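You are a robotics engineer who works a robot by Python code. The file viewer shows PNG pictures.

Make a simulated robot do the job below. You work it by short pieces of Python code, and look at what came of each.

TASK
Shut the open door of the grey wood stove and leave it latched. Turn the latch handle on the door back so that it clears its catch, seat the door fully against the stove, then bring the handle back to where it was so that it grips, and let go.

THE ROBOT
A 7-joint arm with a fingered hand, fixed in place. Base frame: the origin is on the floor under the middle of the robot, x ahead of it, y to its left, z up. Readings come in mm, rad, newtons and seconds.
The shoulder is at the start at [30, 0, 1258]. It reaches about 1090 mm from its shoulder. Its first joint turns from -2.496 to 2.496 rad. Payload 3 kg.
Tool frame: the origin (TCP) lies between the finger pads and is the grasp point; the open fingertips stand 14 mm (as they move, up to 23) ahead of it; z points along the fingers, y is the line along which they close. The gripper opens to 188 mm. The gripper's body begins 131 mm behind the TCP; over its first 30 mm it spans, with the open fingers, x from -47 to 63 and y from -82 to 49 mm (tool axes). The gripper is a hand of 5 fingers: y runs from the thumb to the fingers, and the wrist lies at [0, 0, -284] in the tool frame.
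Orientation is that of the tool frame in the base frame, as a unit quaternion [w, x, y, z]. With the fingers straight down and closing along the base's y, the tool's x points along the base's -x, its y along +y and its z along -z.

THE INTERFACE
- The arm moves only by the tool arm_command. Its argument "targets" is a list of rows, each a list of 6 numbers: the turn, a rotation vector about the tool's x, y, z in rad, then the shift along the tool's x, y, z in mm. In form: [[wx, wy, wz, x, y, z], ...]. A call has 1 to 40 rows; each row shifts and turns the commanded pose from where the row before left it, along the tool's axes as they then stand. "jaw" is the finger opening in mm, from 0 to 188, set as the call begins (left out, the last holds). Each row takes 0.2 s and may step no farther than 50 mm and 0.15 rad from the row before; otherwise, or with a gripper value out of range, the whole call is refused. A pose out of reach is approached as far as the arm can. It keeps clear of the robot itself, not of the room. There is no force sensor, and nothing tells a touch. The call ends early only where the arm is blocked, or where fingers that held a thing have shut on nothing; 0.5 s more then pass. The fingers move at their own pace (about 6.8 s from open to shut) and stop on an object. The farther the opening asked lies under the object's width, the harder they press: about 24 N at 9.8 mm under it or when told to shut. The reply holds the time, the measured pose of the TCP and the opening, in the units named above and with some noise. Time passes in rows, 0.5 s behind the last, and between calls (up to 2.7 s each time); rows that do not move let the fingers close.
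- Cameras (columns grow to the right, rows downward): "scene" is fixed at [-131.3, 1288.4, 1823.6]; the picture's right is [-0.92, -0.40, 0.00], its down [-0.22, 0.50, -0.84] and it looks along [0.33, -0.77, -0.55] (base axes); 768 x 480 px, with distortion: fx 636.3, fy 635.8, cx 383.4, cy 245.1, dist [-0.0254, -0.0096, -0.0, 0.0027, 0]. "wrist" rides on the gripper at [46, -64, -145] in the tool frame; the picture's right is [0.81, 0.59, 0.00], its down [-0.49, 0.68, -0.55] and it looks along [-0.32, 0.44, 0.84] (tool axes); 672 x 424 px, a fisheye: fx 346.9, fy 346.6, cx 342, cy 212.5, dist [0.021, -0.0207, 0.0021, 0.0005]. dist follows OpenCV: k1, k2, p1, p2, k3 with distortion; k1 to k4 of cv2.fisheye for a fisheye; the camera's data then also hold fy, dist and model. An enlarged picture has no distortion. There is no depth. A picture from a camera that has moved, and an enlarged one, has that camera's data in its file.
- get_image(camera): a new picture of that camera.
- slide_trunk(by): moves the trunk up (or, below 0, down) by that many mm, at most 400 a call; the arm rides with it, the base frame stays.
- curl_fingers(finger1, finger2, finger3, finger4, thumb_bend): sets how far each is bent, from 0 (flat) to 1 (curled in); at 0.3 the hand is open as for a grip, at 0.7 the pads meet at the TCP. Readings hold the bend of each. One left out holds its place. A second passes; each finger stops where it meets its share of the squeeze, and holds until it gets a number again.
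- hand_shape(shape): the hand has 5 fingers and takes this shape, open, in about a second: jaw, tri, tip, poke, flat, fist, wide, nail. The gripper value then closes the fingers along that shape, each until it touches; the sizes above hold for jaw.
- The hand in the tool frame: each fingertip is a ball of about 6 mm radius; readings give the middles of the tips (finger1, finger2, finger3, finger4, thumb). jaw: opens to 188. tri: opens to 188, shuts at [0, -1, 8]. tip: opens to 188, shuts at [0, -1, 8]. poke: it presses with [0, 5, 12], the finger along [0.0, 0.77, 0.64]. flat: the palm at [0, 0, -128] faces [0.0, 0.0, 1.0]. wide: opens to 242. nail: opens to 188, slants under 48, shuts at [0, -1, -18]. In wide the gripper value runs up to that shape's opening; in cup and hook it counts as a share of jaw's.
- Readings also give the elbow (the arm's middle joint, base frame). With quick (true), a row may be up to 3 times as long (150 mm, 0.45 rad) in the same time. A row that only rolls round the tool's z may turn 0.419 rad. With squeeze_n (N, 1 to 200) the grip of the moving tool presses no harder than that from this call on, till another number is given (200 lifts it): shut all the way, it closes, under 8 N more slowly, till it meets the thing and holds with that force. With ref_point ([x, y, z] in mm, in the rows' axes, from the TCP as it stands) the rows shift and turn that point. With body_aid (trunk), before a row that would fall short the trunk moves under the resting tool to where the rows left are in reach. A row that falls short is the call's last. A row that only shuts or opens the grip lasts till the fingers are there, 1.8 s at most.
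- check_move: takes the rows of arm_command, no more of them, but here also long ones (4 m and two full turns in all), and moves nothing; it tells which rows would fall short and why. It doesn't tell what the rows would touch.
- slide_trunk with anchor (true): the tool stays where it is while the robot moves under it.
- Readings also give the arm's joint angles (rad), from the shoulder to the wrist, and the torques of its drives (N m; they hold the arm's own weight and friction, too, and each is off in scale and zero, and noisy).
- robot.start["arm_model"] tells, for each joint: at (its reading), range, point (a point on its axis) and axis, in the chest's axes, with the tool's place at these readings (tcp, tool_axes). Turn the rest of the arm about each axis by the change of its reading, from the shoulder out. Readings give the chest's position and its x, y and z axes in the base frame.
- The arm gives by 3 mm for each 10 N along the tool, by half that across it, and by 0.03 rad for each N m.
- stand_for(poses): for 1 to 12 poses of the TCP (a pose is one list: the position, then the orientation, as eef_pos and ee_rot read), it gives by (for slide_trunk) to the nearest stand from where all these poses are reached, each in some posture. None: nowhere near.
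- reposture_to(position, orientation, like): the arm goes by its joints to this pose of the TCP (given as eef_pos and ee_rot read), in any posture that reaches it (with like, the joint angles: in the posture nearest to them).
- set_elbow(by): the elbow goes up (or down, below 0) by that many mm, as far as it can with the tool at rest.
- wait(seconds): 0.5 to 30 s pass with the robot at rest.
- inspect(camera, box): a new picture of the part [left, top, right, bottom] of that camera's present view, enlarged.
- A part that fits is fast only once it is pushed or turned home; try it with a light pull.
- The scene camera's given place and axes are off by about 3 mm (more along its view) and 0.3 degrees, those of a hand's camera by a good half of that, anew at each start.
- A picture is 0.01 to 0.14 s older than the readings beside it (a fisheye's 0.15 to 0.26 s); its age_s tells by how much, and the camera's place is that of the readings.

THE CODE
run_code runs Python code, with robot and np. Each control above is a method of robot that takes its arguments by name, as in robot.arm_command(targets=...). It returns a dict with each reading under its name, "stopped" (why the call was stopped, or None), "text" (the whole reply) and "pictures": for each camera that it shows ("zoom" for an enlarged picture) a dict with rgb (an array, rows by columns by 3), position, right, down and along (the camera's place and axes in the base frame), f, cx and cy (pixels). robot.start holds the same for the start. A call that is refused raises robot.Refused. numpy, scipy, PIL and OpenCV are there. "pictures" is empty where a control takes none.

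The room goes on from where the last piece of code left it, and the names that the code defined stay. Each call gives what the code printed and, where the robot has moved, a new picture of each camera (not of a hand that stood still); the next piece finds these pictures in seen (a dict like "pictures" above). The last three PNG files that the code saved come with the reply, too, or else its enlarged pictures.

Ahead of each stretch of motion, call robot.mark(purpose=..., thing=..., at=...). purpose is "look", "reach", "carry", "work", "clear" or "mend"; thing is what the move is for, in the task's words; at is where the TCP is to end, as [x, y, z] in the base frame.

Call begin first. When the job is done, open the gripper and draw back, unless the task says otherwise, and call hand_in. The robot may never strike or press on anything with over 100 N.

Request:
begin()

```text
The code runs in /workdir/runs/start0.
t: 0.0
eef_pos: [345.1, 168.5, 1271.2]
ee_rot: [0.0, 0.001, 1.0, 0.0]
gripper_width: 188.0
shape: jaw
bend: [0.3, 0.3, 0.3, 0.3, 0.3]
fingertips: [[93.9, -30.7, 7.5], [58.3, 80.5, 8.2], [-58.3, 81.2, 7.7], [-95.0, -30.6, 7.8], [0.0, -100.0, 8.3]]
joint angles: [-0.552, 0.058, 0.08, 0.473, -0.178, 0.36, -0.963]
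joint torques: [-1.0, -12.27, -0.02, -4.2, 0.07, -0.04, 0.15]
elbow: [212.0, 77.8, 1713.2]
trunk travel left (down, up): [-366.0, 124.0]
chest position: [0.4, -0.9, 1343.6]
chest axes: [[1.0, -0.0004, 0.0], [0.0004, 1.0, 0.0], [0.0, 0.0, 1.0]]
at 0 s; pictures: scene, wrist
```

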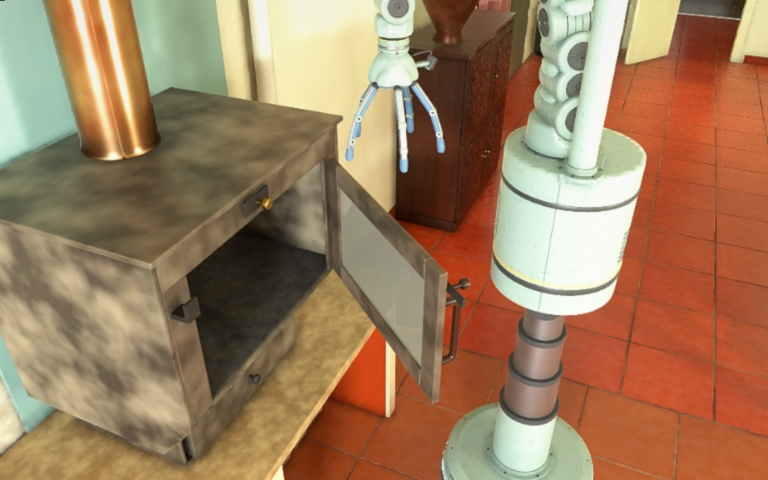

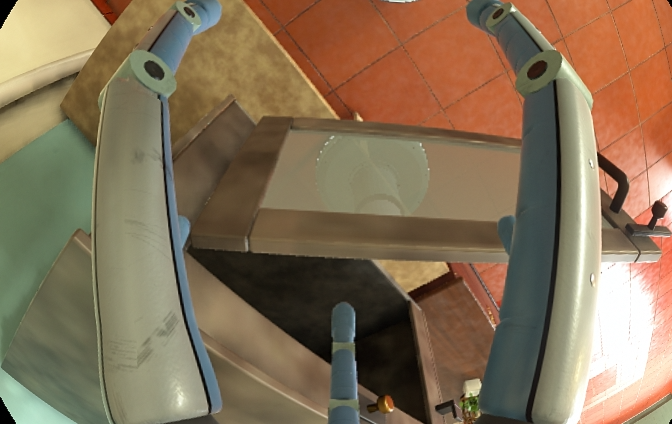

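```python
import json
from PIL import Image
print({k:(v if k not in('pictures','text') else None) for k,v in robot.start.items()})
for c,p in robot.start['pictures'].items():
    print(c,{k:v for k,v in p.items() if k!='rgb'})
z1=robot.inspect(camera='scene',box=[400,250,500,410])['pictures']['zoom']
z2=robot.inspect(camera='scene',box=[140,260,240,360])['pictures']['zoom']
z3=robot.inspect(camera='wrist',box=[560,130,672,280])['pictures']['zoom']
for z in (z1,z2,z3): print(z['rgb'].shape,{k:v for k,v in z.items() if k!='rgb'})
```

```text
{'stopped': None, 'text': None, 't': 0.0, 'eef_pos': [345.1, 168.5, 1271.2], 'ee_rot': [0.0, 0.001, 1.0, 0.0], 'gripper_width': 188.0, 'shape': 'jaw', 'bend': [0.3, 0.3, 0.3, 0.3, 0.3], 'fingertips': [[93.9, -30.7, 7.5], [58.3, 80.5, 8.2], [-58.3, 81.2, 7.7], [-95.0, -30.6, 7.8], [0.0, -100.0, 8.3]], 'joint angles': [-0.552, 0.058, 0.08, 0.473, -0.178, 0.36, -0.963], 'joint torques': [-1.0, -12.27, -0.02, -4.2, 0.07, -0.04, 0.15], 'elbow': [212.0, 77.8, 1713.2], 'trunk travel left (down, up)': [-366.0, 124.0], 'chest position': [0.4, -0.9, 1343.6], 'chest axes': [[1.0, -0.0004, 0.0], [0.0004, 1.0, 0.0], [0.0, 0.0, 1.0]], 'pictures': None, 'arm_model': {'at': [-0.55065, 0.05812, 0.07959, 0.47333, -0.17802, 0.35936, -0.96255], 'range': [[-2.46091, 2.46091], [-0.41888, 0.64577], [-0.62832, 0.62832], [-0.29671, 0.64577], [-2.86234, 2.86234], [-0.68068, 0.68068], [-3.00197, 3.00197]], 'point': [[30.0, 0.0, -85.0], [39.0, 5.5, 120.7], [59.4, 12.4, 239.9], [210.6, 75.7, 370.8], [254.5, 106.2, 342.1], [345.5, 169.5, 213.1], [345.5, 169.5, 153.1]], 'axis': [[0.0, 0.0, -1.0], [-1.5699, 2.5564, 0.0], [1.6784, 1.0307, -0.3474], [-1.973, 3.4231, 0.6241], [0.7232, 0.5031, -0.4731], [-1.7131, 2.4628, 0.0002], [-0.0002, -0.0001, -1.0]], 'slides': [False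, False, False, False, False, False, False], 'tcp': [345.4, 169.5, -70.8], 'tool_axes': [[-1.0, 0.0005, 0.0002], [0.0005, 1.0, -0.0001], [-0.0002, -0.0001, -1.0]]}}
scene {'position': array([-131.3, 1288.4, 1823.6]), 'right': array([-0.9167, -0.3996,  0.    ]), 'down': array([-0.2187,  0.5017, -0.837 ]), 'along': array([ 0.3344, -0.7672, -0.5473]), 'f': 636.3, 'cx': 383.4, 'cy': 245.1, 'fy': 635.8, 'dist': array([-0.0254, -0.0096, -0.    ,  0.0027,  0.    ]), 'model': 'radial', 'age_s': 0.042}
wrist {'position': array([ 299.5,  105.8, 1415.9]), 'right': array([-8.075e-01,  5.899e-01,  8.000e-04]), 'down': array([0.4944, 0.6762, 0.5462]), 'along': array([ 0.3216,  0.4415, -0.8376]), 'f': 346.9, 'cx': 342.0, 'cy': 212.5, 'fy': 346.6, 'dist': array([ 0.021 , -0.0207,  0.0021,  0.0005]), 'model': 'fisheye', 'age_s': 0.237}
(480, 768, 3) {'position': array([-131.3, 1288.4, 1823.6]), 'right': array([-0.9167, -0.3996,  0.    ]), 'down': array([-0.2187,  0.5017, -0.837 ]), 'along': array([ 0.3344, -0.7672, -0.5473]), 'f': 1904.0, 'cx': 184.7, 'cy': -14.8, 'age_s': 0.042}
(480, 768, 3) {'position': array([-131.3, 1288.4, 1823.6]), 'right': array([-0.9167, -0.3996,  0.    ]), 'down': array([-0.2187,  0.5017, -0.837 ]), 'along': array([ 0.3344, -0.7672, -0.5473]), 'f': 3027.5, 'cx': 1310.0, 'cy': -71.1, 'age_s': 0.042}
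(672, 672, 3) {'position': array([ 299.5,  105.8, 1415.9]), 'right': array([-8.075e-01,  5.899e-01,  8.000e-04]), 'down': array([0.4944, 0.6762, 0.5462]), 'along': array([ 0.3216,  0.4415, -0.8376]), 'f': 938.9, 'cx': -678.0, 'cy': 368.1, 'age_s': 0.237}
at 0 s; pictures: 002_zoom.png, 003_zoom.png, 004_zoom.png
```

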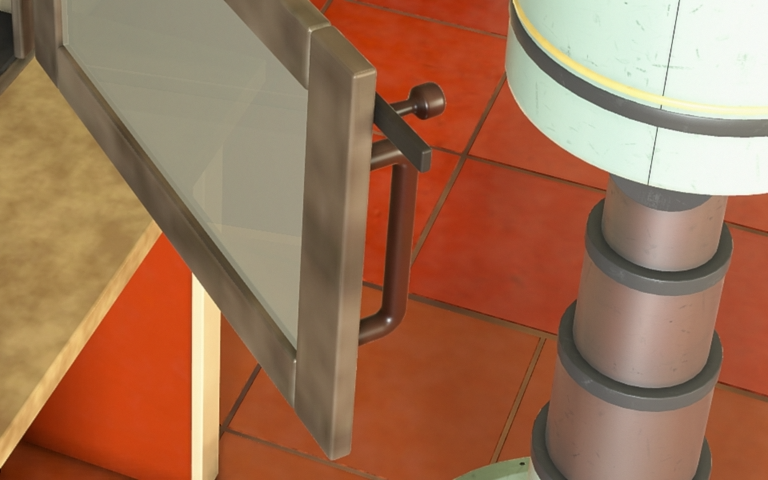

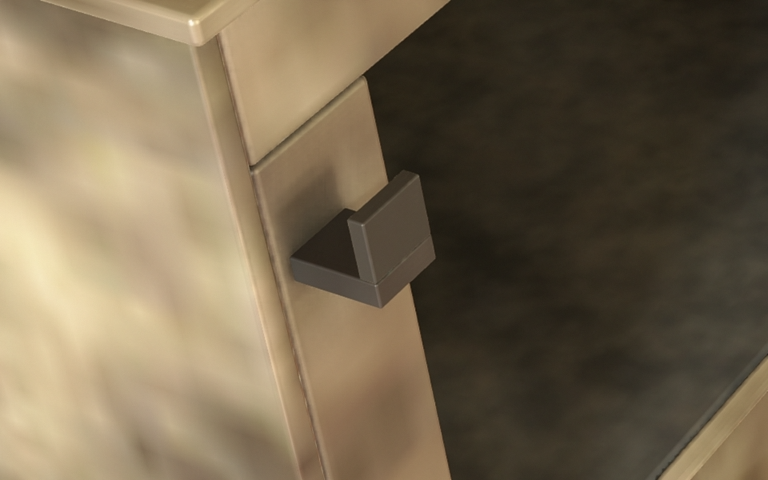

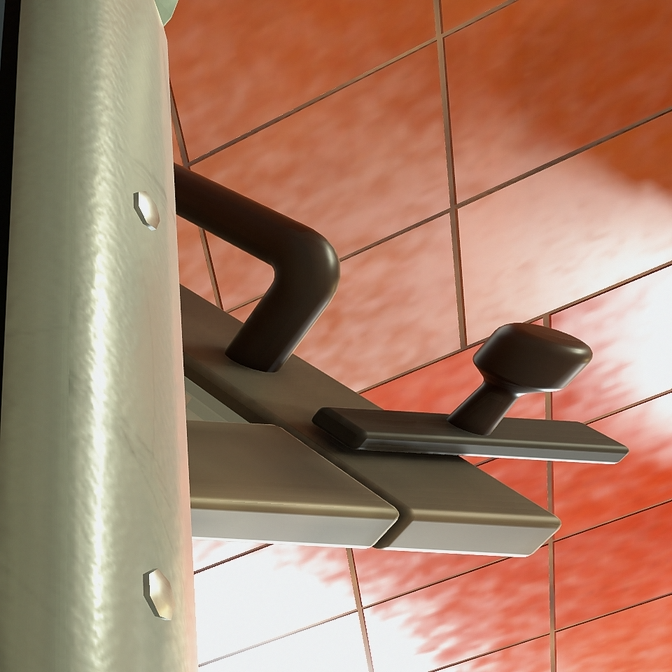

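```python
import cv2
def ray(p,u,v):
    if 'dist' in p and p.get('model')=='fisheye':
        K=np.array([[p['f'],0,p['cx']],[0,p['fy'],p['cy']],[0,0,1.]])
        x,y=cv2.fisheye.undistortPoints(np.array([[[u,v]]],float),K,np.array(p['dist'],float)).ravel()
    elif 'dist' in p:
        K=np.array([[p['f'],0,p['cx']],[0,p['fy'],p['cy']],[0,0,1.]])
        x,y=cv2.undistortPoints(np.array([[[u,v]]],float),K,np.array(p['dist'],float)).ravel()
    else:
        x,y=(u-p['cx'])/p['f'],(v-p['cy'])/p['f']
    d=x*np.array(p['right'])+y*np.array(p['down'])+np.array(p['along'])
    return np.array(p['position'],float),d/np.linalg.norm(d)
def proj(p,X):
    X=np.atleast_2d(np.array(X,float))-p['position']
    c=np.stack([X@p['right'],X@p['down'],X@p['along']],1)
    if 'dist' in p:
        K=np.array([[p['f'],0,p['cx']],[0,p['fy'],p['cy']],[0,0,1.]])
        if p.get('model')=='fisheye':
            return cv2.fisheye.projectPoints(c[None],np.zeros(3),np.zeros(3),K,np.array(p['dist'],float))[0].reshape(-1,2)
        return cv2.projectPoints(c,np.zeros(3),np.zeros(3),K,np.array(p['dist'],float))[0].reshape(-1,2)
    return np.stack([p['cx']+p['f']*c[:,0]/c[:,2],p['cy']+p['f']*c[:,1]/c[:,2]],1)
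def tri(*rs):
    A=np.zeros((3,3));b=np.zeros(3)
    for o,d in rs:
        M=np.eye(3)-np.outer(d,d);A+=M;b+=M@o
    X=np.linalg.solve(A,b)
    return X.round(1),[round(float(np.linalg.norm(np.cross(X-o,d))),1) for o,d in rs]
def hit(r,n,c):
    o,d=r;n=np.array(n,float);return o+d*(c-o@n)/(d@n)
S0=robot.start['pictures']['scene'];W0=robot.start['pictures']['wrist']
print('knob',tri(ray(z1,428,101),ray(z3,533,358)))
print('bar tip top',tri(ray(z1,427,150),ray(z3,624,455)))
print('door top corner outer',tri(ray(z1,375,69),ray(z3,559,522)))
print('door top corner inner',tri(ray(z1,355,75),ray(z3,531,555)))
print('seam outer',tri(ray(z1,331,25),ray(z3,402,516)))
print('seam inner',tri(ray(z1,310,32),ray(z3,378,547)))
z4=robot.inspect(camera='scene',box=[290,100,400,290])['pictures']['zoom']
z5=robot.inspect(camera='wrist',box=[160,90,320,290])['pictures']['zoom']
z6=robot.inspect(camera='wrist',box=[350,270,510,424])['pictures']['zoom']
```

```text
knob (array([  91.5,  441.8, 1178.8]), [3.6, 3.6])
bar tip top (array([  75.8,  493. , 1185.7]), [3.0, 3.0])
door top corner outer (array([ 115.6,  468.3, 1212. ]), [3.3, 3.3])
door top corner inner (array([ 123.4,  478.4, 1212.6]), [2.9, 2.9])
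seam outer (array([ 152.5,  437.7, 1212.3]), [3.4, 3.4])
seam inner (array([ 160.2,  448.3, 1212.1]), [2.4, 2.4])
at 0 s; pictures: 005_zoom.png, 006_zoom.png, 007_zoom.png
```

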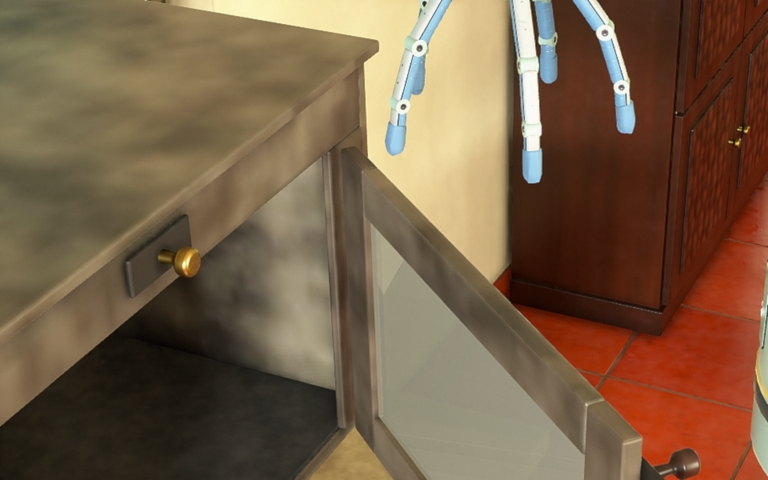

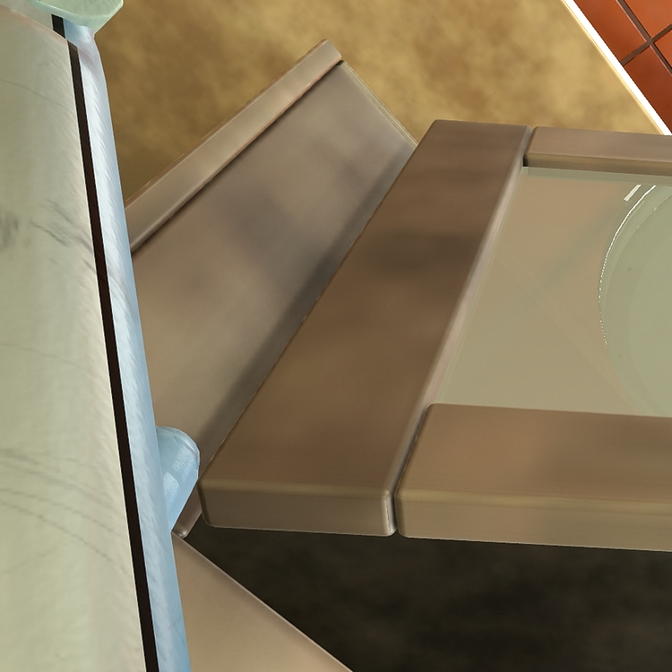

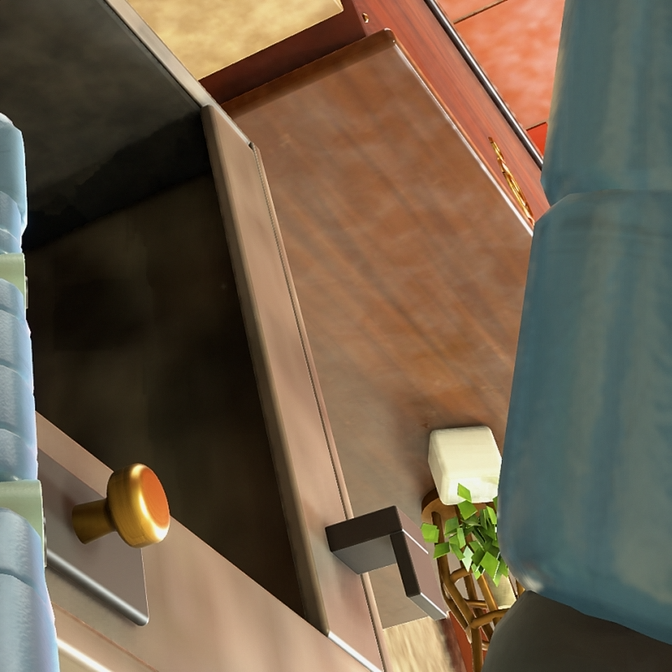

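```python
print('brass',tri(ray(z4,187,263),ray(z6,138,505)))
print('hinge top outer',tri(ray(z4,356,147),ray(z5,201,484)))
print('hinge top inner',tri(ray(z4,342,151),ray(z5,206,524)))
print('catch top outer far(y+)',tri(ray(z2,362,224),ray(z6,448,616)))
print('catch top outer near',tri(ray(z2,419,175),ray(z6,421,593)))
print('catch bottom outer near',tri(ray(z2,436,258),ray(z6,396,506)))
print('seam y+ jamb inner',tri(ray(z2,364,76),ray(z6,329,633)))
z7=robot.inspect(camera='wrist',box=[420,380,480,424])['pictures']['zoom']
z8=robot.inspect(camera='scene',box=[335,110,455,185])['pictures']['zoom']
z9=robot.inspect(camera='scene',box=[420,255,490,325])['pictures']['zoom']
```

```text
brass (array([ 477.9,  432.5, 1242.4]), [0.1, 0.1])
hinge top outer (array([ 481. ,  158.5, 1216.4]), [0.2, 0.2])
hinge top inner (array([ 490.4,  167.7, 1215.1]), [0.7, 0.7])
catch top outer far(y+) (array([ 470.4,  693.4, 1192.6]), [0.3, 0.3])
catch top outer near (array([ 470.1,  664.1, 1192.7]), [0.1, 0.1])
catch bottom outer near (array([ 469.9,  664.4, 1157. ]), [0.3, 0.3])
seam y+ jamb inner (array([ 507.3,  641.1, 1207.2]), [0.8, 0.8])
at 0 s; pictures: 008_zoom.png, 009_zoom.png, 010_zoom.png
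```

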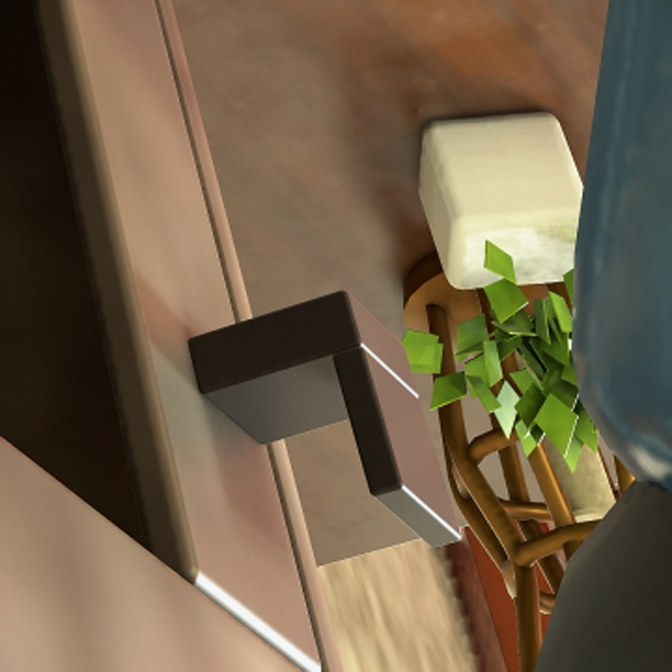

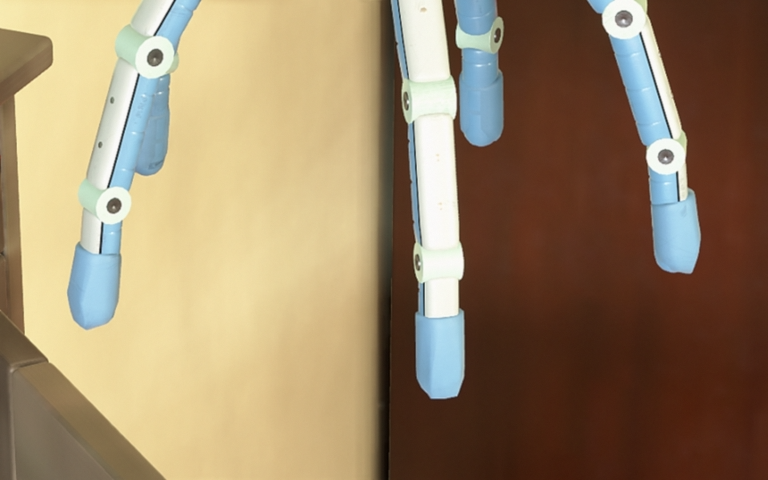

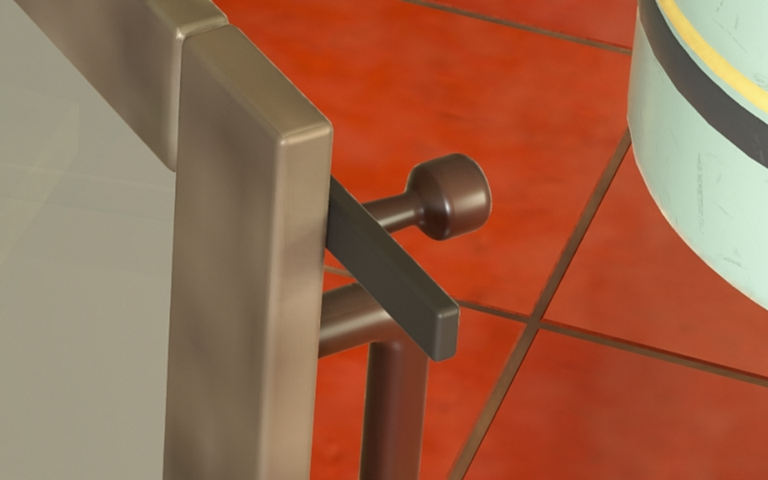

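```python
from scipy.spatial.transform import Rotation as Rot
from PIL import ImageDraw
def Rq(q): return Rot.from_quat([q[1],q[2],q[3],q[0]]).as_matrix()
def qR(R):
    q=Rot.from_matrix(R).as_quat(); return [float(q[3]),float(q[0]),float(q[1]),float(q[2])]
st=robot.start
R0=Rq(st['ee_rot']);P0=np.array(st['eef_pos'])
tips=np.array([[95,-31,8],[59,81,8],[-59,81,8],[-95,-31,8],[0,-100,8]])@R0.T+P0
print(tips);print(proj(z8,tips));print(proj(z8,tips-[0,0,6]));print(proj(W0,tips))
def draw(p,pts,name,lines=(),sc=1):
    im=Image.fromarray(p['rgb']).convert('RGB')
    if sc!=1: im=im.resize((im.width*sc,im.height*sc),Image.LANCZOS)
    d=ImageDraw.Draw(im)
    if len(pts):
        for u,v in (proj(p,pts)+.5)*sc-.5: d.ellipse([u-2,v-2,u+2,v+2],outline=(0,255,0))
    for L in lines:
        d.line([tuple(x) for x in (proj(p,L)+.5)*sc-.5],fill=(0,255,255))
    im.save(name)
draw(z8,tips,'a.png');draw(W0,tips,'b.png',sc=2)
z10=robot.inspect(camera='wrist',box=[610,190,672,270])['pictures']['zoom']
draw(z10,[],'c.png')
```

```text
[[ 250.03819006  137.69006181 1263.2       ]
 [ 286.26211784  249.61783788 1263.2       ]
 [ 404.26188184  249.38183812 1263.2       ]
 [ 440.03781006  137.31006219 1263.2       ]
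 [ 344.9000002    68.5002     1263.2       ]]
[[650.11996201 273.01617857]
 [416.23545615 395.23735252]
 [ 71.60949406 327.79397684]
 [123.76225362 177.77286033]
 [458.1490116  148.37555069]]
[[649.2762893  289.89602833]
 [415.95797587 412.79399083]
 [ 72.22041893 344.98172123]
 [124.20622102 194.10029144]
 [457.80489172 164.52793646]]
[[477.51812661  13.21073982]
 [506.08517039 225.04431799]
 [341.97226903 310.81540904]
 [178.39330017 225.20349684]
 [206.08930711  13.42468166]]
at 0 s; pictures: a.png, b.png, c.png
```

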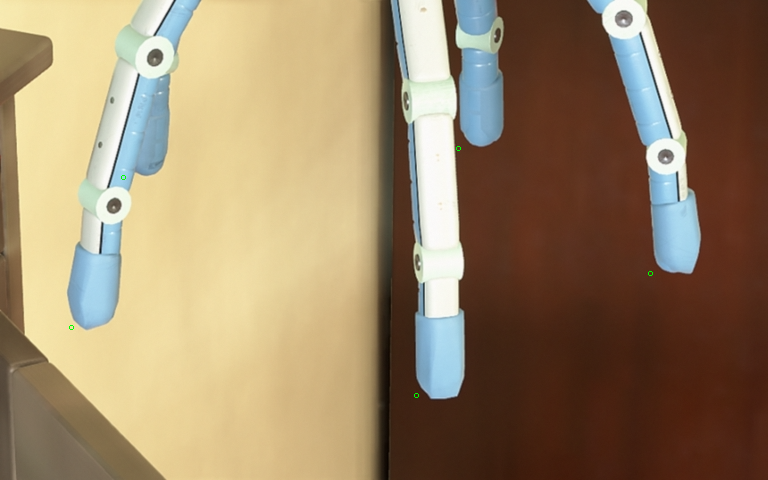

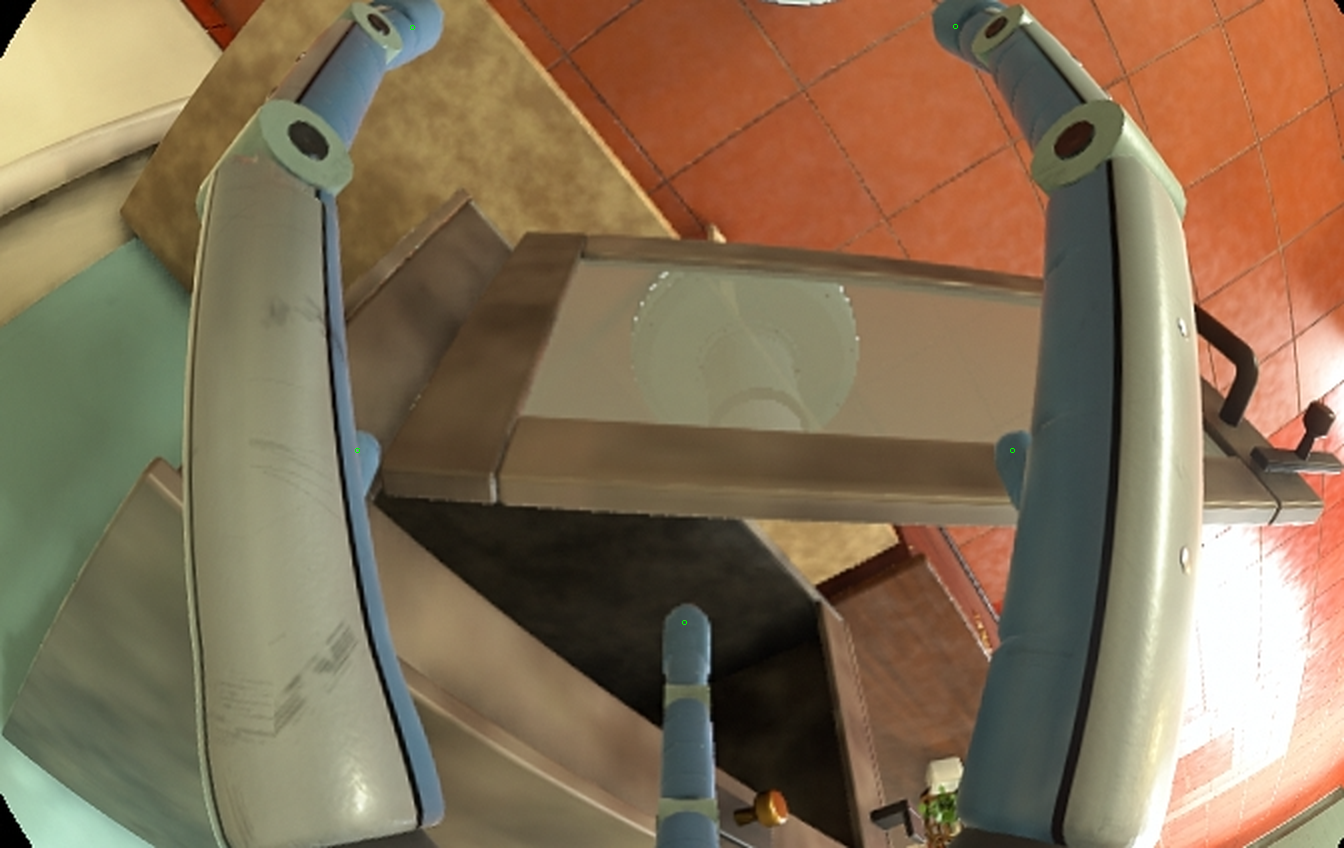

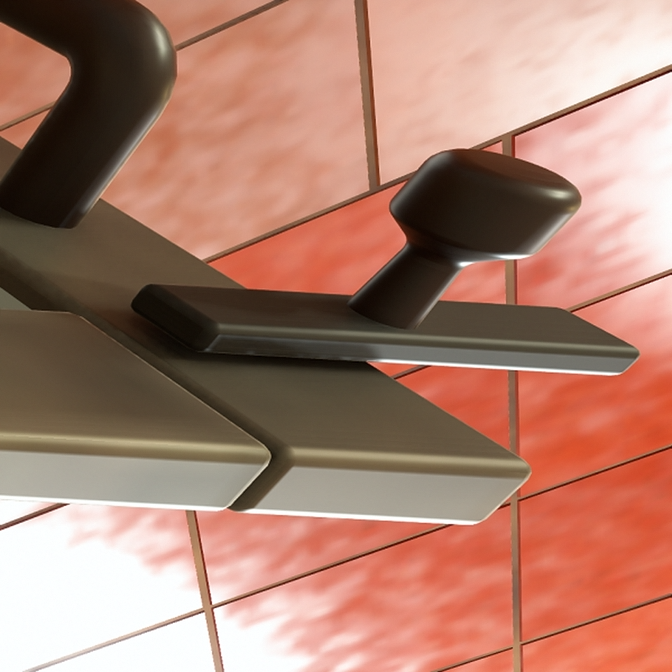

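```python
from scipy.optimize import least_squares
def corr(p,c):
    q=dict(p);Rm=Rot.from_rotvec(c[:3]).as_matrix()
    B=np.stack([p['right'],p['down'],p['along']],1)
    B2=B@Rm
    q['right'],q['down'],q['along']=B2.T;q['position']=np.array(p['position'])+B@np.array(c[3:6]);return q
par=dict(hx=481,hy=158,ang=np.radians(140),zt=1213,L=480,th=14,fw=48,zb=880,
         b0=425,b1=525,bn0=2,bn1=8,bzt=1186,bzb=1168,ks=480,kn=38,
         fx=506,psi=0,cy0=664,cy1=694,cn=36,cn2=30,czt=1192,czb=1157,czm=1167,bx=478,by=432,bz=1242)
names=list(par)
def D(P,s,n,z):
    a=P['ang'];u=np.array([np.cos(a),np.sin(a),0]);nn=np.array([-np.sin(a),np.cos(a),0])
    return np.array([P['hx'],P['hy'],0])+s*u+n*nn+[0,0,z]
def F(P,y,n,z):
    a=np.pi/2+P['psi'];u=np.array([np.cos(a),np.sin(a),0]);nn=np.array([-np.sin(a),np.cos(a),0])
    return np.array([P['fx'],680,0])+(y-680)*u+n*nn+[0,0,z]
obs=[]
def O(cam,p,uv,fn,s=2.): obs.append((cam,p,np.array(uv,float),fn,s))
for t,uv in zip(tips,[(676,255),(440,379),(94,309),(150,157),(482,128)]): O('s',z8,uv,lambda P,t=t:t,4)
for i,uv in [(0,(478,12.3)),(2,(342.8,313)),(4,(207.8,13.3))]: O('w',W0,uv,lambda P,t=tips[i]:t,1.5)
f=lambda P:D(P,P['L'],0,P['zt']); O('s',z9,(335,123),f,3);O('w',z10,(535,468),f,3)
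f=lambda P:D(P,P['L'],-P['th'],P['zt']); O('s',z9,(281,141),f,3);O('w',z10,(479,527),f,3)
f=lambda P:D(P,P['L']-P['fw'],0,P['zt']); O('s',z9,(230,21),f,3);O('w',z10,(279,452),f,3)
f=lambda P:D(P,P['L']-P['fw'],-P['th'],P['zt']); O('s',z9,(179,38),f,3);O('w',z10,(228,511),f,3)
f=lambda P:D(P,0,0,P['zt']); O('s',z4,(356,146),f);O('w',z5,(198,483),f)
f=lambda P:D(P,0,-P['th'],P['zt']); O('s',z4,(341,151),f);O('w',z5,(205,526),f)
f=lambda P:D(P,P['fw'],0,P['zt']); O('s',z8,(49,361),f,3);O('w',z5,(394,492),f)
f=lambda P:D(P,P['fw'],-P['th'],P['zt']); O('s',z8,(10,370),f,3);O('w',z5,(395,537),f)
f=lambda P:D(P,0,0,P['zb']); O('w',z5,(434,119),f)
f=lambda P:D(P,P['fw'],0,P['zb']); O('w',z5,(534,126),f)
f=lambda P:D(P,P['L'],0,P['zb']); O('s',z1,(351,455),f)
f=lambda P:D(P,P['L'],-P['th'],P['zb']); O('s',z1,(333,462),f)
f=lambda P:D(P,P['b1'],P['bn1'],P['bzt']); O('s',z9,(461,304),f,3);O('w',z10,(643,351),f,3)
f=lambda P:D(P,P['b1'],P['bn0'],P['bzt']); O('s',z9,(438,312),f,3);O('w',z10,(623,376),f,3)
f=lambda P:D(P,P['b1'],P['bn1'],P['bzb']); O('s',z9,(456,356),f,3);O('w',z10,(566,308),f,3)
f=lambda P:D(P,P['b1'],P['bn0'],P['bzb']); O('s',z9,(434,364),f,3)
f=lambda P:D(P,P['b0'],P['bn1'],P['bzt']); O('w',z10,(221,325),f,3)
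f=lambda P:D(P,P['b0'],P['bn0'],P['bzt']); O('w',z10,(204,353),f,3)
f=lambda P:D(P,P['b0'],P['bn1'],P['bzb']); O('w',z10,(146,283),f,3)
f=lambda P:D(P,P['b0'],P['bn0'],P['bzb']); O('w',z10,(128,308),f,3)
f=lambda P:D(P,P['ks'],P['kn'],(P['bzb']+P['bzt'])/2); O('s',z9,(452,195),f,3);O('w',z10,(485,205),f,4)
f=lambda P:D(P,P['ks'],P['bn1'],(P['bzb']+P['bzt'])/2); O('w',z10,(385,314),f,3)
f=lambda P:F(P,P['cy1'],P['cn'],P['czt']); O('s',z2,(362,224),f);O('w',z7,(463,539),f,3)
f=lambda P:F(P,P['cy0'],P['cn'],P['czt']); O('s',z2,(420,174),f);O('w',z7,(402,487),f,3)
f=lambda P:F(P,P['cy1'],P['cn2'],P['czt']); O('s',z2,(347,219),f);O('w',z7,(434,548),f,3)
f=lambda P:F(P,P['cy0'],P['cn2'],P['czt']); O('s',z2,(404,169),f);O('w',z7,(371,496),f,3)
f=lambda P:F(P,P['cy0'],P['cn'],P['czb']); O('s',z2,(437,259),f);O('w',z7,(346,289),f,3)
f=lambda P:F(P,P['cy1'],P['cn'],P['czb']); O('s',z2,(382,309),f)
f=lambda P:F(P,P['cy1'],P['cn'],P['czm']); O('s',z2,(376,285),f);O('w',z7,(419,398),f,3)
f=lambda P:F(P,P['cy0'],P['cn'],P['czm']); O('s',z2,(432,236),f);O('w',z7,(362,344),f,3)
f=lambda P:F(P,P['cy1'],0,P['czm']); O('s',z2,(290,257),f);O('w',z7,(262,445),f,3)
f=lambda P:F(P,P['cy0'],0,P['czm']); O('s',z2,(346,207),f);O('w',z7,(201,394),f,3)
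f=lambda P:F(P,P['cy0'],0,P['czb']); O('w',z7,(187,340),f,3)
f=lambda P:np.array([P['bx'],P['by'],P['bz']]); O('s',z4,(187,263),f);O('w',z6,(138,505),f)
def res(x):
    P=dict(zip(names,x[12:]));c={'s':x[:6],'w':x[6:12]};r=[]
    for cam,p,uv,fn,s in obs: r+=list((proj(corr(p,c[cam]),fn(P))[0]-uv)/s)
    r+=list(x[:3]/.0052)+list(x[3:6]/[3,3,5])+list(x[6:9]/.004)+list(x[9:12]/2)
    return np.array(r)
sol=least_squares(res,np.r_[np.zeros(12),list(par.values())],x_scale='jac')
sd=np.sqrt(np.diag(np.linalg.inv(sol.jac.T@sol.jac)))
cs,cw=sol.x[:6],sol.x[6:12];P=dict(zip(names,sol.x[12:]))
print(cs.round(4),cw.round(4),np.sqrt(np.mean(sol.fun**2)))
for n,v,s in zip(names,sol.x[12:],sd[12:]): print(n,round(v,3),round(s,3))
# stove top front edge direction
Sc=corr(S0,cs)
for z in (1270,1280,1290): print(hit(ray(Sc,151,266),[0,0,1],z),hit(ray(Sc,343,117),[0,0,1],z),hit(ray(Sc,171,87),[0,0,1],z))
print(tri(ray(corr(z4,cs),379,40),ray(corr(W0,cw),77,230)))
print('knob',D(P,P['ks'],P['kn'],(P['bzb']+P['bzt'])/2))
```

```text
[-2.6000e-03 -4.8000e-03 -4.0000e-04 -1.2307e+00  2.3045e+00  2.5949e+00] [-0.0006 -0.002  -0.0011 -0.185  -0.1053  0.1487] 0.5012313286616775
hx 489.472 0.817
hy 159.252 0.655
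ang 2.442 0.002
zt 1208.88 0.687
L 487.436 1.553
th 14.293 0.346
fw 49.087 0.369
zb 907.831 1.759
b0 445.334 1.406
b1 532.488 1.662
bn0 3.46 0.463
bn1 9.575 0.435
bzt 1182.933 0.787
bzb 1167.862 0.821
ks 486.643 1.566
kn 36.0 0.664
fx 509.366 1.299
psi -0.004 0.009
cy0 670.035 1.753
cy1 699.359 1.842
cn 36.409 0.404
cn2 29.931 0.486
czt 1190.126 0.971
czb 1153.591 1.048
czm 1164.074 1.014
bx 482.265 1.16
by 438.897 1.633
bz 1238.738 1.056
[ 507.48512826  716.09367069 1270.        ] [ 507.44397679   74.18515669 1270.        ] [1006.53935593   65.72165478 1270.        ]
[ 495.90326279  726.48826481 1280.        ] [ 495.86285919   96.24549281 1280.        ] [ 985.88791475   87.93580258 1280.        ]
[ 484.32139732  736.88285893 1290.        ] [ 484.28174159  118.30582893 1290.        ] [ 965.23647358  110.14995038 1290.        ]
(array([ 496.4,   92. , 1278.7]), [2.9, 2.9])
knob [  93.82294848  444.8739113  1175.39732475]
at 0 s; pictures: none, as the robot has not moved
```

```python
def toD(X,P=P):
    a=P['ang'];u=np.array([np.cos(a),np.sin(a),0]);nn=np.array([-np.sin(a),np.cos(a),0]);d=np.array(X)-[P['hx'],P['hy'],0]
    return np.array([d@u,d@nn,d[2]]).round(1)
a=P['ang'];u0=np.array([np.cos(a),np.sin(a),0]);n0=np.array([-np.sin(a),np.cos(a),0])
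print('D foot',toD(hit(ray(corr(z3,cw),254,357),n0,D(P,0,0,0)@n0)))
sD=463
for nm,p,c,uv in [('corner w',z3,cw,(308,262)),('corner s',z1,cs,(404,150)),('low corner s',z1,cs,(393,320)),('mid s',z1,cs,(400,240))]:
    print(nm,toD(hit(ray(corr(p,c),*uv),u0,D(P,sD,0,0)@u0)))
zk=(P['bzb']+P['bzt'])/2
def circ(s,n,z,r): return np.array([D(P,s+r*np.cos(t),n,z+r*np.sin(t)) for t in np.linspace(0,2*np.pi,40)])
L=[circ(P['ks'],n,zk,r) for n,r in [(9.6,4.5),(27,4.5),(31,11),(42,11),(45,8)]]
draw(corr(z9,cs),[],'a.png',L);draw(corr(z10,cw),[],'b.png',L)
H=np.array([498.,160.,0])
def Rz(t): return Rot.from_rotvec([0,0,t]).as_matrix()
K0=D(P,P['ks'],36,zk)
def grasp(tilt,yaw,roll):
    z=Rz(yaw)@(-n0*np.cos(tilt))+np.array([0,0,-np.sin(tilt)])
    x=np.cross([0,0,1],z);x/=np.linalg.norm(x);y=np.cross(z,x)
    return np.stack([x,y,z],1)@Rz(roll)
open0=P['ang']-np.pi/2
for tilt in (0,15,30,45,60):
  for yaw in (0,20):
    Rg=grasp(np.radians(tilt),np.radians(yaw),0);Pg=K0-Rg[:,2]*8
    poses=[list(Pg-Rg[:,2]*40)+qR(Rg)]+[list(H+Rz(-t)@(Pg-H))+qR(Rz(-t)@Rg) for t in np.linspace(0,open0,4)]
    r=robot.stand_for(poses=[[float(v) for v in p] for p in poses]);print(tilt,yaw,r['text'])
```

```text
D foot [ 468.2   -0.  1121.2]
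corner w [ 463.    39.  1121.3]
corner s [ 463.    38.8 1122.2]
low corner s [463.   40.4 985.9]
mid s [ 463.    41.  1051.8]
0 0 by: None
0 20 by: None
15 0 by: None
15 20 by: None
30 0 by: None
30 20 by: None
45 0 by: None
45 20 by: None
60 0 by: None
60 20 by: None
at 0 s; pictures: scene, wrist, a.png, b.png
```

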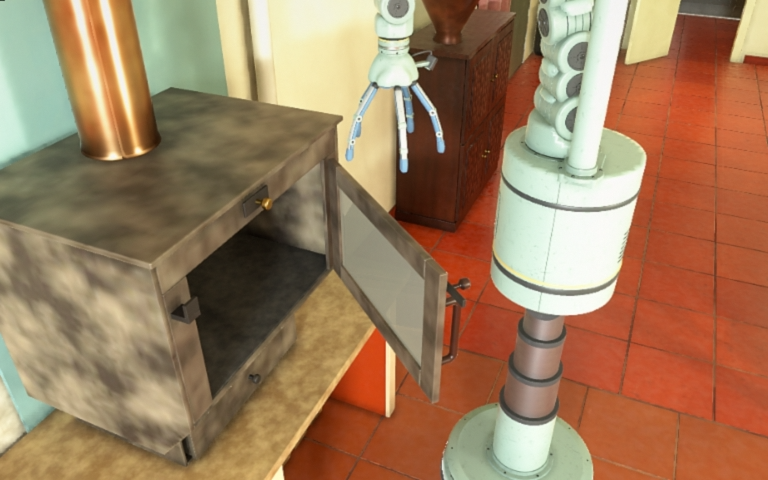

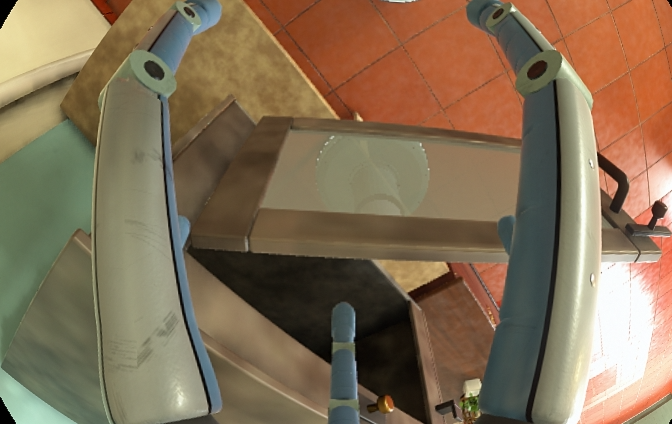

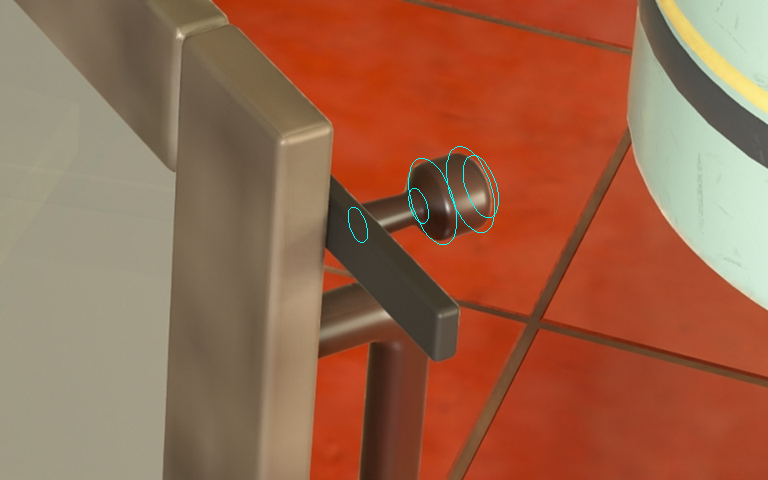

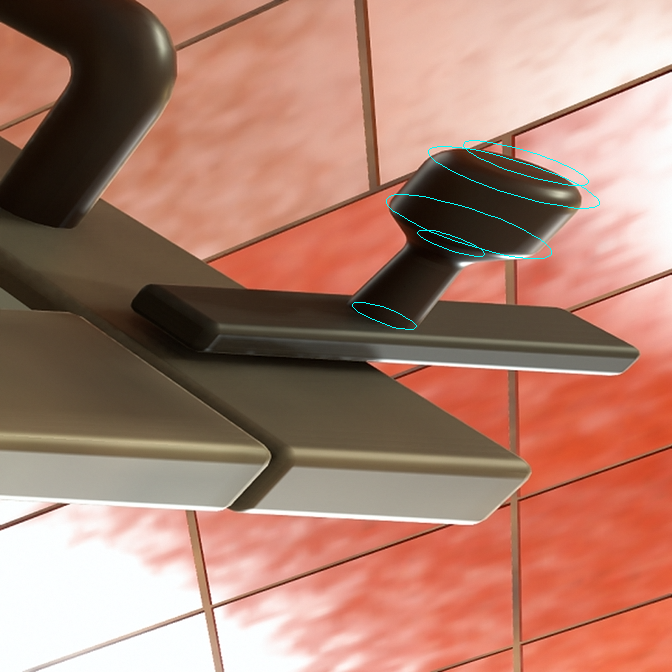

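```python
import time
def sf(*poses):
    r=robot.stand_for(poses=[[float(v) for v in list(p)+qR(R)] for p,R in poses]);return r
t0=time.time()
print(sf((P0,R0))['text'])
for tilt in (0,30,45,60,75,89):
  for yaw in (0,30):
    Rg=grasp(np.radians(tilt),np.radians(yaw),0);Pg=K0-Rg[:,2]*8
    print(tilt,yaw,[sf((H+Rz(-t)@(Pg-H),Rz(-t)@Rg))['text'] for t in np.linspace(0,open0,4)],round(time.time()-t0))
```

```text
by: 0.0
0 0 ['by: None', 'by: 100.0', 'by: 0.0', 'by: None'] 0
0 30 ['by: None', 'by: 100.0', 'by: 0.0', 'by: 0.0'] 1
30 0 ['by: -200.0', 'by: -200.0', 'by: 0.0', 'by: None'] 1
30 30 ['by: -300.0', 'by: -200.0', 'by: 100.0', 'by: 0.0'] 1
45 0 ['by: -100.0', 'by: -200.0', 'by: 0.0', 'by: None'] 1
45 30 ['by: -200.0', 'by: 0.0', 'by: 0.0', 'by: 0.0'] 2
60 0 ['by: -100.0', 'by: -300.0', 'by: 0.0', 'by: None'] 2
60 30 ['by: 0.0', 'by: -100.0', 'by: 0.0', 'by: 100.0'] 2
75 0 ['by: 0.0', 'by: 0.0', 'by: 100.0', 'by: None'] 2
75 30 ['by: -100.0', 'by: 0.0', 'by: 0.0', 'by: None'] 3
89 0 ['by: -200.0', 'by: 0.0', 'by: None', 'by: None'] 3
89 30 ['by: -200.0', 'by: 0.0', 'by: None', 'by: None'] 3
at 0 s; pictures: scene, wrist
```

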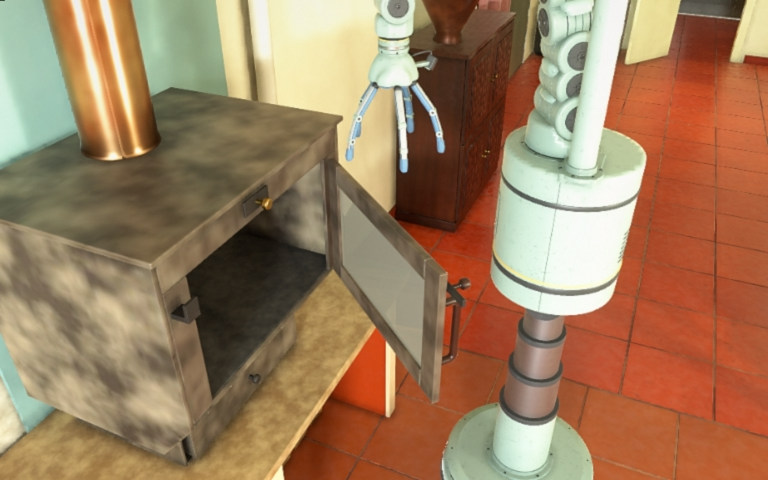

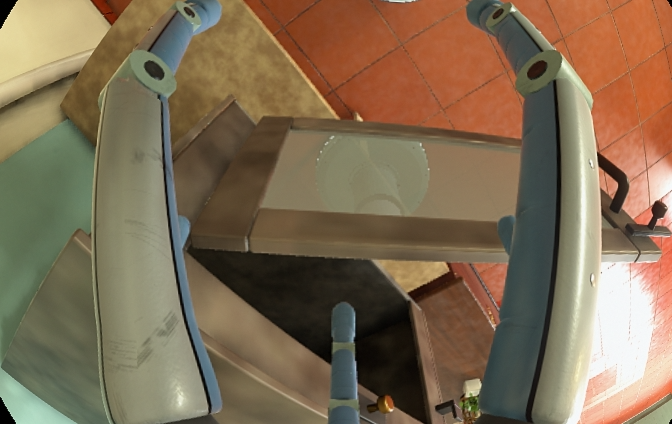

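```python
am=st['arm_model'];qa=np.array(am['at']);rng=np.array(am['range'])
hinges=[]
SP=60.6
for j in range(7):
    ax=np.array(am['axis'][j]);k=int(round(np.linalg.norm(ax)));ax=ax/np.linalg.norm(ax);pt=np.array(am['point'][j]);hinges.append([k,ax,[pt]])
def rv(v):
    t=np.linalg.norm(v)
    if t<1e-12: return np.eye(3)
    k=v/t;Kx=np.array([[0,-k[2],k[1]],[k[2],0,-k[0]],[-k[1],k[0],0]]);return np.eye(3)+np.sin(t)*Kx+(1-np.cos(t))*Kx@Kx
d=np.array([0,0,1.])
for j in range(7):
    k,ax,pts=hinges[j]
    if k>1:
        ds=[rv(ax*qa[j]*(i+1))@d for i in range(k)];d=ds[-1]
        for i in range(k-2,-1,-1): pts.insert(0,pts[0]-SP*ds[i])
    print(j,np.round(pts,1).tolist(),d.round(3))
tcp0=np.array(am['tcp']);Rt0=np.array(am['tool_axes']).T
def fk(q,cz=1343.):
    R=np.eye(3);t=np.array([0,0,cz]);J=[];pp=[]
    for j in range(7):
        k,ax,pts=hinges[j];Rj=rv(ax*(q[j]-qa[j]));w=[]
        for p in pts:
            w.append(R@p+t);t=t+R@(p-Rj@p);R=R@Rj
        J.append((R@ax*k,np.mean(w,0)));pp+=w
    p=R@tcp0+t
    Jm=np.array([np.r_[np.cross(a,p-c),a*300] for a,c in J]).T
    return p,R@Rt0,Jm,np.array(pp)
mid=rng.mean(1);half=(rng[:,1]-rng[:,0])/2
def ik(p,R,q,cz=1343.,it=60,ns=0.05):
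    q=q.copy()
    for i in range(it):
        p1,R1,J,_=fk(q,cz);e=np.r_[p-p1,Rot.from_matrix(R@R1.T).as_rotvec()*300]
        Js=J*half;Ji=Js.T@np.linalg.inv(Js@Js.T+100*np.eye(6));x=(q-mid)/half
        dx=Ji@e
        if i<it-8: dx+=(np.eye(7)-Ji@Js)@(-ns*8*x**5)
        m=np.abs(dx).max()
        if m>.2: dx*=.2/m
        q=np.clip(q+dx*half,rng[:,0],rng[:,1])
    return q,np.linalg.norm(e)
for tr in (0,-150,-300):
 for tilt in (0,20,35,50):
  for yaw in (0,15,30):
    Rg=grasp(np.radians(tilt),np.radians(yaw),0);Pg=K0-Rg[:,2]*8
    q=np.array([-1.7,-.1,0,.55,0,0,0]);out=[]
    for t in np.linspace(0,open0,5):
        q,e=ik(H+Rz(-t)@(Pg-H),Rz(-t)@Rg,q,1343+tr,it=40);out.append((q,e))
    print(tr,tilt,yaw,[round(e) for q,e in out],[round(float(np.abs((q-mid)/half).max()),2) for q,e in out],out[0][0].round(2),out[-1][0].round(2))
```

```text
0 [[30.0, 0.0, -85.0]] [0. 0. 1.]
1 [[30.0, -0.0, 0.0], [33.0, 1.8, 60.5], [39.0, 5.5, 120.7]] [0.148 0.091 0.985]
2 [[47.9, 11.0, 180.4], [59.4, 12.4, 239.9]] [ 0.229 -0.045  0.972]
3 [[73.3, 9.7, 298.8], [108.9, 21.5, 346.4], [158.2, 45.2, 372.3], [210.6, 75.7, 370.8]] [ 0.723  0.503 -0.473]
4 [[254.5, 106.2, 342.1]] [ 0.723  0.503 -0.473]
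5 [[295.2, 134.5, 315.4], [328.0, 157.3, 269.8], [345.5, 169.5, 213.1]] [ 0.  0. -1.]
6 [[345.5, 169.5, 153.1]] [ 0.  0. -1.]
0 0 0 [0, 0, 0, 0, 151] [0.93, 0.74, 0.74, 0.82, 0.92] [-2.3   0.46 -0.34  0.59  1.97 -0.39  0.51] [-1.42  0.6  -0.04  0.01  1.52 -0.51 -1.14]
0 0 15 [13, 0, 0, 0, 0] [1.0, 0.85, 0.7, 0.7, 0.86] [-2.38  0.53 -0.28  0.65  1.7  -0.45  1.04] [-1.37  0.57 -0.05  0.16  1.3  -0.44 -0.74]
0 0 30 [1030, 859, 779, 794, 1076] [1.0, 1.0, 1.0, 1.0, 1.0] [ 1.64 -0.42  0.21  0.65  1.2  -0.68  3.  ] [ 2.46 -0.42 -0.41  0.65  0.77 -0.48  3.  ]
0 20 0 [48, 0, 0, 0, 23] [1.0, 0.79, 0.64, 0.63, 1.0] [-2.32  0.3  -0.18  0.65  1.44 -0.33  0.52] [-1.39  0.65 -0.04 -0.12  1.91 -0.5  -1.65]
0 20 15 [300, 0, 0, 0, 0] [1.0, 0.99, 0.71, 0.53, 0.67] [-2.46  0.28 -0.32  0.65  1.08 -0.3   1.17] [-1.27  0.47 -0.09  0.21  1.66 -0.35 -0.98]
0 20 30 [899, 1126, 1448, 1251, 0] [1.0, 1.0, 1.0, 1.0, 0.6] [-1.79 -0.42 -0.05  0.65  0.21 -0.2   0.01] [-1.47  0.4   0.16  0.33  0.9  -0.29 -0.56]
0 35 0 [79, 0, 0, 0, 20] [1.0, 0.79, 0.64, 0.69, 0.97] [-2.14  0.19 -0.16  0.65  1.23 -0.24  0.29] [-1.34  0.63 -0.04 -0.14  2.2  -0.52 -1.86]
0 35 15 [765, 845, 908, 972, 1035] [1.0, 1.0, 1.0, 1.0, 1.0] [-1.37 -0.42  0.06  0.65  0.8  -0.1  -0.49] [ 0.82 -0.42  0.38  0.65 -0.08 -0.05  0.64]
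0 35 30 [772, 889, 916, 971, 1030] [1.0, 1.0, 1.0, 1.0, 1.0] [-1.6  -0.42 -0.02  0.65  0.5  -0.09 -0.4 ] [ 0.68 -0.42  0.36  0.65 -0.47 -0.11  0.73]
0 50 0 [0, 0, 0, 0, 34] [0.99, 0.71, 0.68, 0.8, 0.87] [-1.88  0.13 -0.23  0.64  1.23 -0.08 -0.  ] [-1.23  0.51 -0.04 -0.01  2.49 -0.48 -1.82]
0 50 15 [119, 0, 0, 0, 0] [1.0, 0.83, 0.52, 0.46, 0.68] [-1.75  0.08 -0.1   0.65  0.55 -0.16  0.16] [-1.18  0.47 -0.05  0.06 -0.62  0.39  1.16]
0 50 30 [201, 0, 0, 0, 0] [1.0, 0.9, 0.63, 0.43, 0.54] [-1.47  0.04 -0.    0.65  0.07 -0.19  0.  ] [-0.93  0.4  -0.18  0.17 -0.49  0.26  1.05]
-150 0 0 [71, 0, 0, 0, 14] [1.0, 0.83, 0.65, 0.72, 0.99] [-2.46  0.26 -0.19  0.65  1.74 -0.41  0.33] [-1.41  0.64 -0.05 -0.1   1.54 -0.5  -1.62]
-150 0 15 [253, 53, 0, 0, 0] [1.0, 1.0, 0.77, 0.6, 0.64] [-2.46  0.23 -0.26  0.65  1.47 -0.39  0.8 ] [-1.23  0.43 -0.17  0.24  1.45 -0.43 -0.84]
-150 0 30 [839, 954, 689, 1236, 1228] [1.0, 1.0, 1.0, 1.0, 1.0] [-1.35 -0.42 -0.29  0.65 -1.52 -0.61  0.3 ] [ 0.64 -0.42  0.25  0.65  0.46 -0.36  0.27]
-150 20 0 [89, 0, 0, 0, 15] [1.0, 0.83, 0.66, 0.66, 0.88] [-2.32  0.08 -0.13  0.65  1.6  -0.32 -0.16] [-1.4   0.58 -0.04 -0.12  1.93 -0.53 -1.87]
-150 20 15 [340, 29, 0, 0, 0] [1.0, 1.0, 0.74, 0.58, 0.62] [-2.46 -0.   -0.43  0.65  1.15 -0.13  0.45] [-1.35  0.37 -0.04  0.22  1.78 -0.35 -1.26]
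-150 20 30 [669, 768, 798, 859, 934] [1.0, 1.0, 1.0, 1.0, 1.0] [-1.62 -0.42 -0.02  0.65  0.43 -0.13 -0.33] [ 0.84 -0.42  0.39  0.65 -0.55 -0.14  0.87]
-150 35 0 [4, 0, 0, 0, 34] [1.0, 0.72, 0.58, 0.61, 0.76] [-2.11  0.02 -0.38  0.65 -0.67  0.1   2.03] [-1.31  0.47 -0.05 -0.   -0.91  0.52  1.34]
-150 35 15 [171, 0, 0, 0, 0] [1.0, 0.89, 0.63, 0.64, 0.75] [-2.   -0.07 -0.15  0.65  1.22 -0.14 -0.42] [-1.45  0.38  0.08  0.13  2.15 -0.36 -1.81]
-150 35 30 [320, 0, 0, 0, 0] [1.0, 0.98, 0.74, 0.58, 0.67] [-1.53 -0.19 -0.03  0.65  0.19 -0.11 -0.08] [-1.43  0.29  0.15  0.26  1.9  -0.23 -1.75]
-150 50 0 [0, 0, 0, 0, 66] [0.84, 0.59, 0.5, 0.71, 0.88] [-1.77 -0.   -0.32  0.57  0.11  0.16  0.94] [-1.25  0.49 -0.03 -0.1  -0.66  0.6   1.1 ]
-150 50 15 [0, 0, 0, 0, 14] [0.93, 0.69, 0.48, 0.52, 0.72] [-1.69 -0.04 -0.22  0.61  0.21  0.08  0.45] [-1.18  0.43 -0.04 -0.01 -0.55  0.49  0.95]
-150 50 30 [0, 0, 0, 0, 0] [0.97, 0.76, 0.51, 0.4, 0.57] [-1.46 -0.06 -0.03  0.63  0.07  0.04  0.01] [-1.01  0.36 -0.11  0.09 -0.36  0.38  0.76]
-300 0 0 [75, 0, 0, 0, 18] [1.0, 0.83, 0.65, 0.7, 0.82] [-2.46  0.04 -0.2   0.65  1.75 -0.4  -0.31] [-1.42  0.55 -0.05 -0.08  1.58 -0.51 -1.83]
-300 0 15 [374, 52, 0, 0, 0] [1.0, 1.0, 0.77, 0.55, 0.59] [-2.46 -0.13 -0.36  0.65  1.61 -0.38 -0.14] [-1.24  0.34 -0.15  0.23  1.58 -0.4  -1.13]
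-300 0 30 [668, 835, 1201, 637, 928] [1.0, 1.0, 1.0, 1.0, 1.0] [-1.2  -0.42  0.03  0.65 -0.22 -0.26  0.2 ] [ 0.92 -0.42  0.36  0.65 -0.25 -0.23  0.7 ]
-300 20 0 [0, 0, 0, 0, 50] [0.93, 0.7, 0.58, 0.69, 0.79] [-2.23 -0.04 -0.36  0.61 -0.8   0.23  1.96] [-1.38  0.44 -0.05 -0.02 -1.17  0.54  1.25]
-300 20 15 [98, 0, 0, 0, 0] [1.0, 0.86, 0.6, 0.55, 0.6] [-2.22 -0.14 -0.26  0.65 -1.41  0.17  2.23] [-1.14  0.34 -0.17  0.12 -1.    0.41  1.39]
-300 20 30 [200, 0, 0, 0, 0] [1.0, 0.97, 0.76, 0.56, 0.6] [-1.58 -0.23 -0.04  0.65  0.35 -0.1  -0.23] [-1.36  0.23  0.05  0.28  1.71 -0.25 -1.54]
-300 35 0 [0, 0, 0, 0, 85] [0.76, 0.61, 0.58, 0.78, 0.92] [-1.86 -0.07 -0.36  0.52 -0.13  0.24  1.11] [-1.38  0.48 -0.02 -0.14 -0.94  0.62  0.95]
-300 35 15 [0, 0, 0, 0, 18] [0.86, 0.65, 0.5, 0.54, 0.72] [-1.78 -0.13 -0.31  0.58  0.11  0.14  0.57] [-1.25  0.37 -0.05  0.01 -0.77  0.49  0.97]
-300 35 30 [0, 0, 0, 0, 0] [0.91, 0.74, 0.52, 0.4, 0.53] [-1.48 -0.16 -0.06  0.6   0.15  0.08 -0.04] [-0.97  0.29 -0.17  0.12 -0.47  0.36  0.86]
-300 50 0 [0, 0, 0, 46, 128] [0.61, 0.59, 0.76, 0.92, 0.92] [-1.49 -0.05 -0.31  0.42  0.21  0.35  0.65] [-1.22  0.38 -0.05 -0.05 -0.58  0.63  1.14]
-300 50 15 [0, 0, 0, 0, 82] [0.62, 0.5, 0.6, 0.84, 0.84] [-1.42 -0.09 -0.26  0.47  0.38  0.3   0.19] [-1.17  0.37 -0.05 -0.03 -0.5   0.57  0.87]
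-300 50 30 [0, 0, 0, 0, 39] [0.66, 0.49, 0.49, 0.65, 0.78] [-1.37 -0.1  -0.09  0.49  0.26  0.26 -0.13] [-1.12  0.36 -0.03 -0.03 -0.37  0.53  0.56]
at 0 s; pictures: none, as the robot has not moved
```

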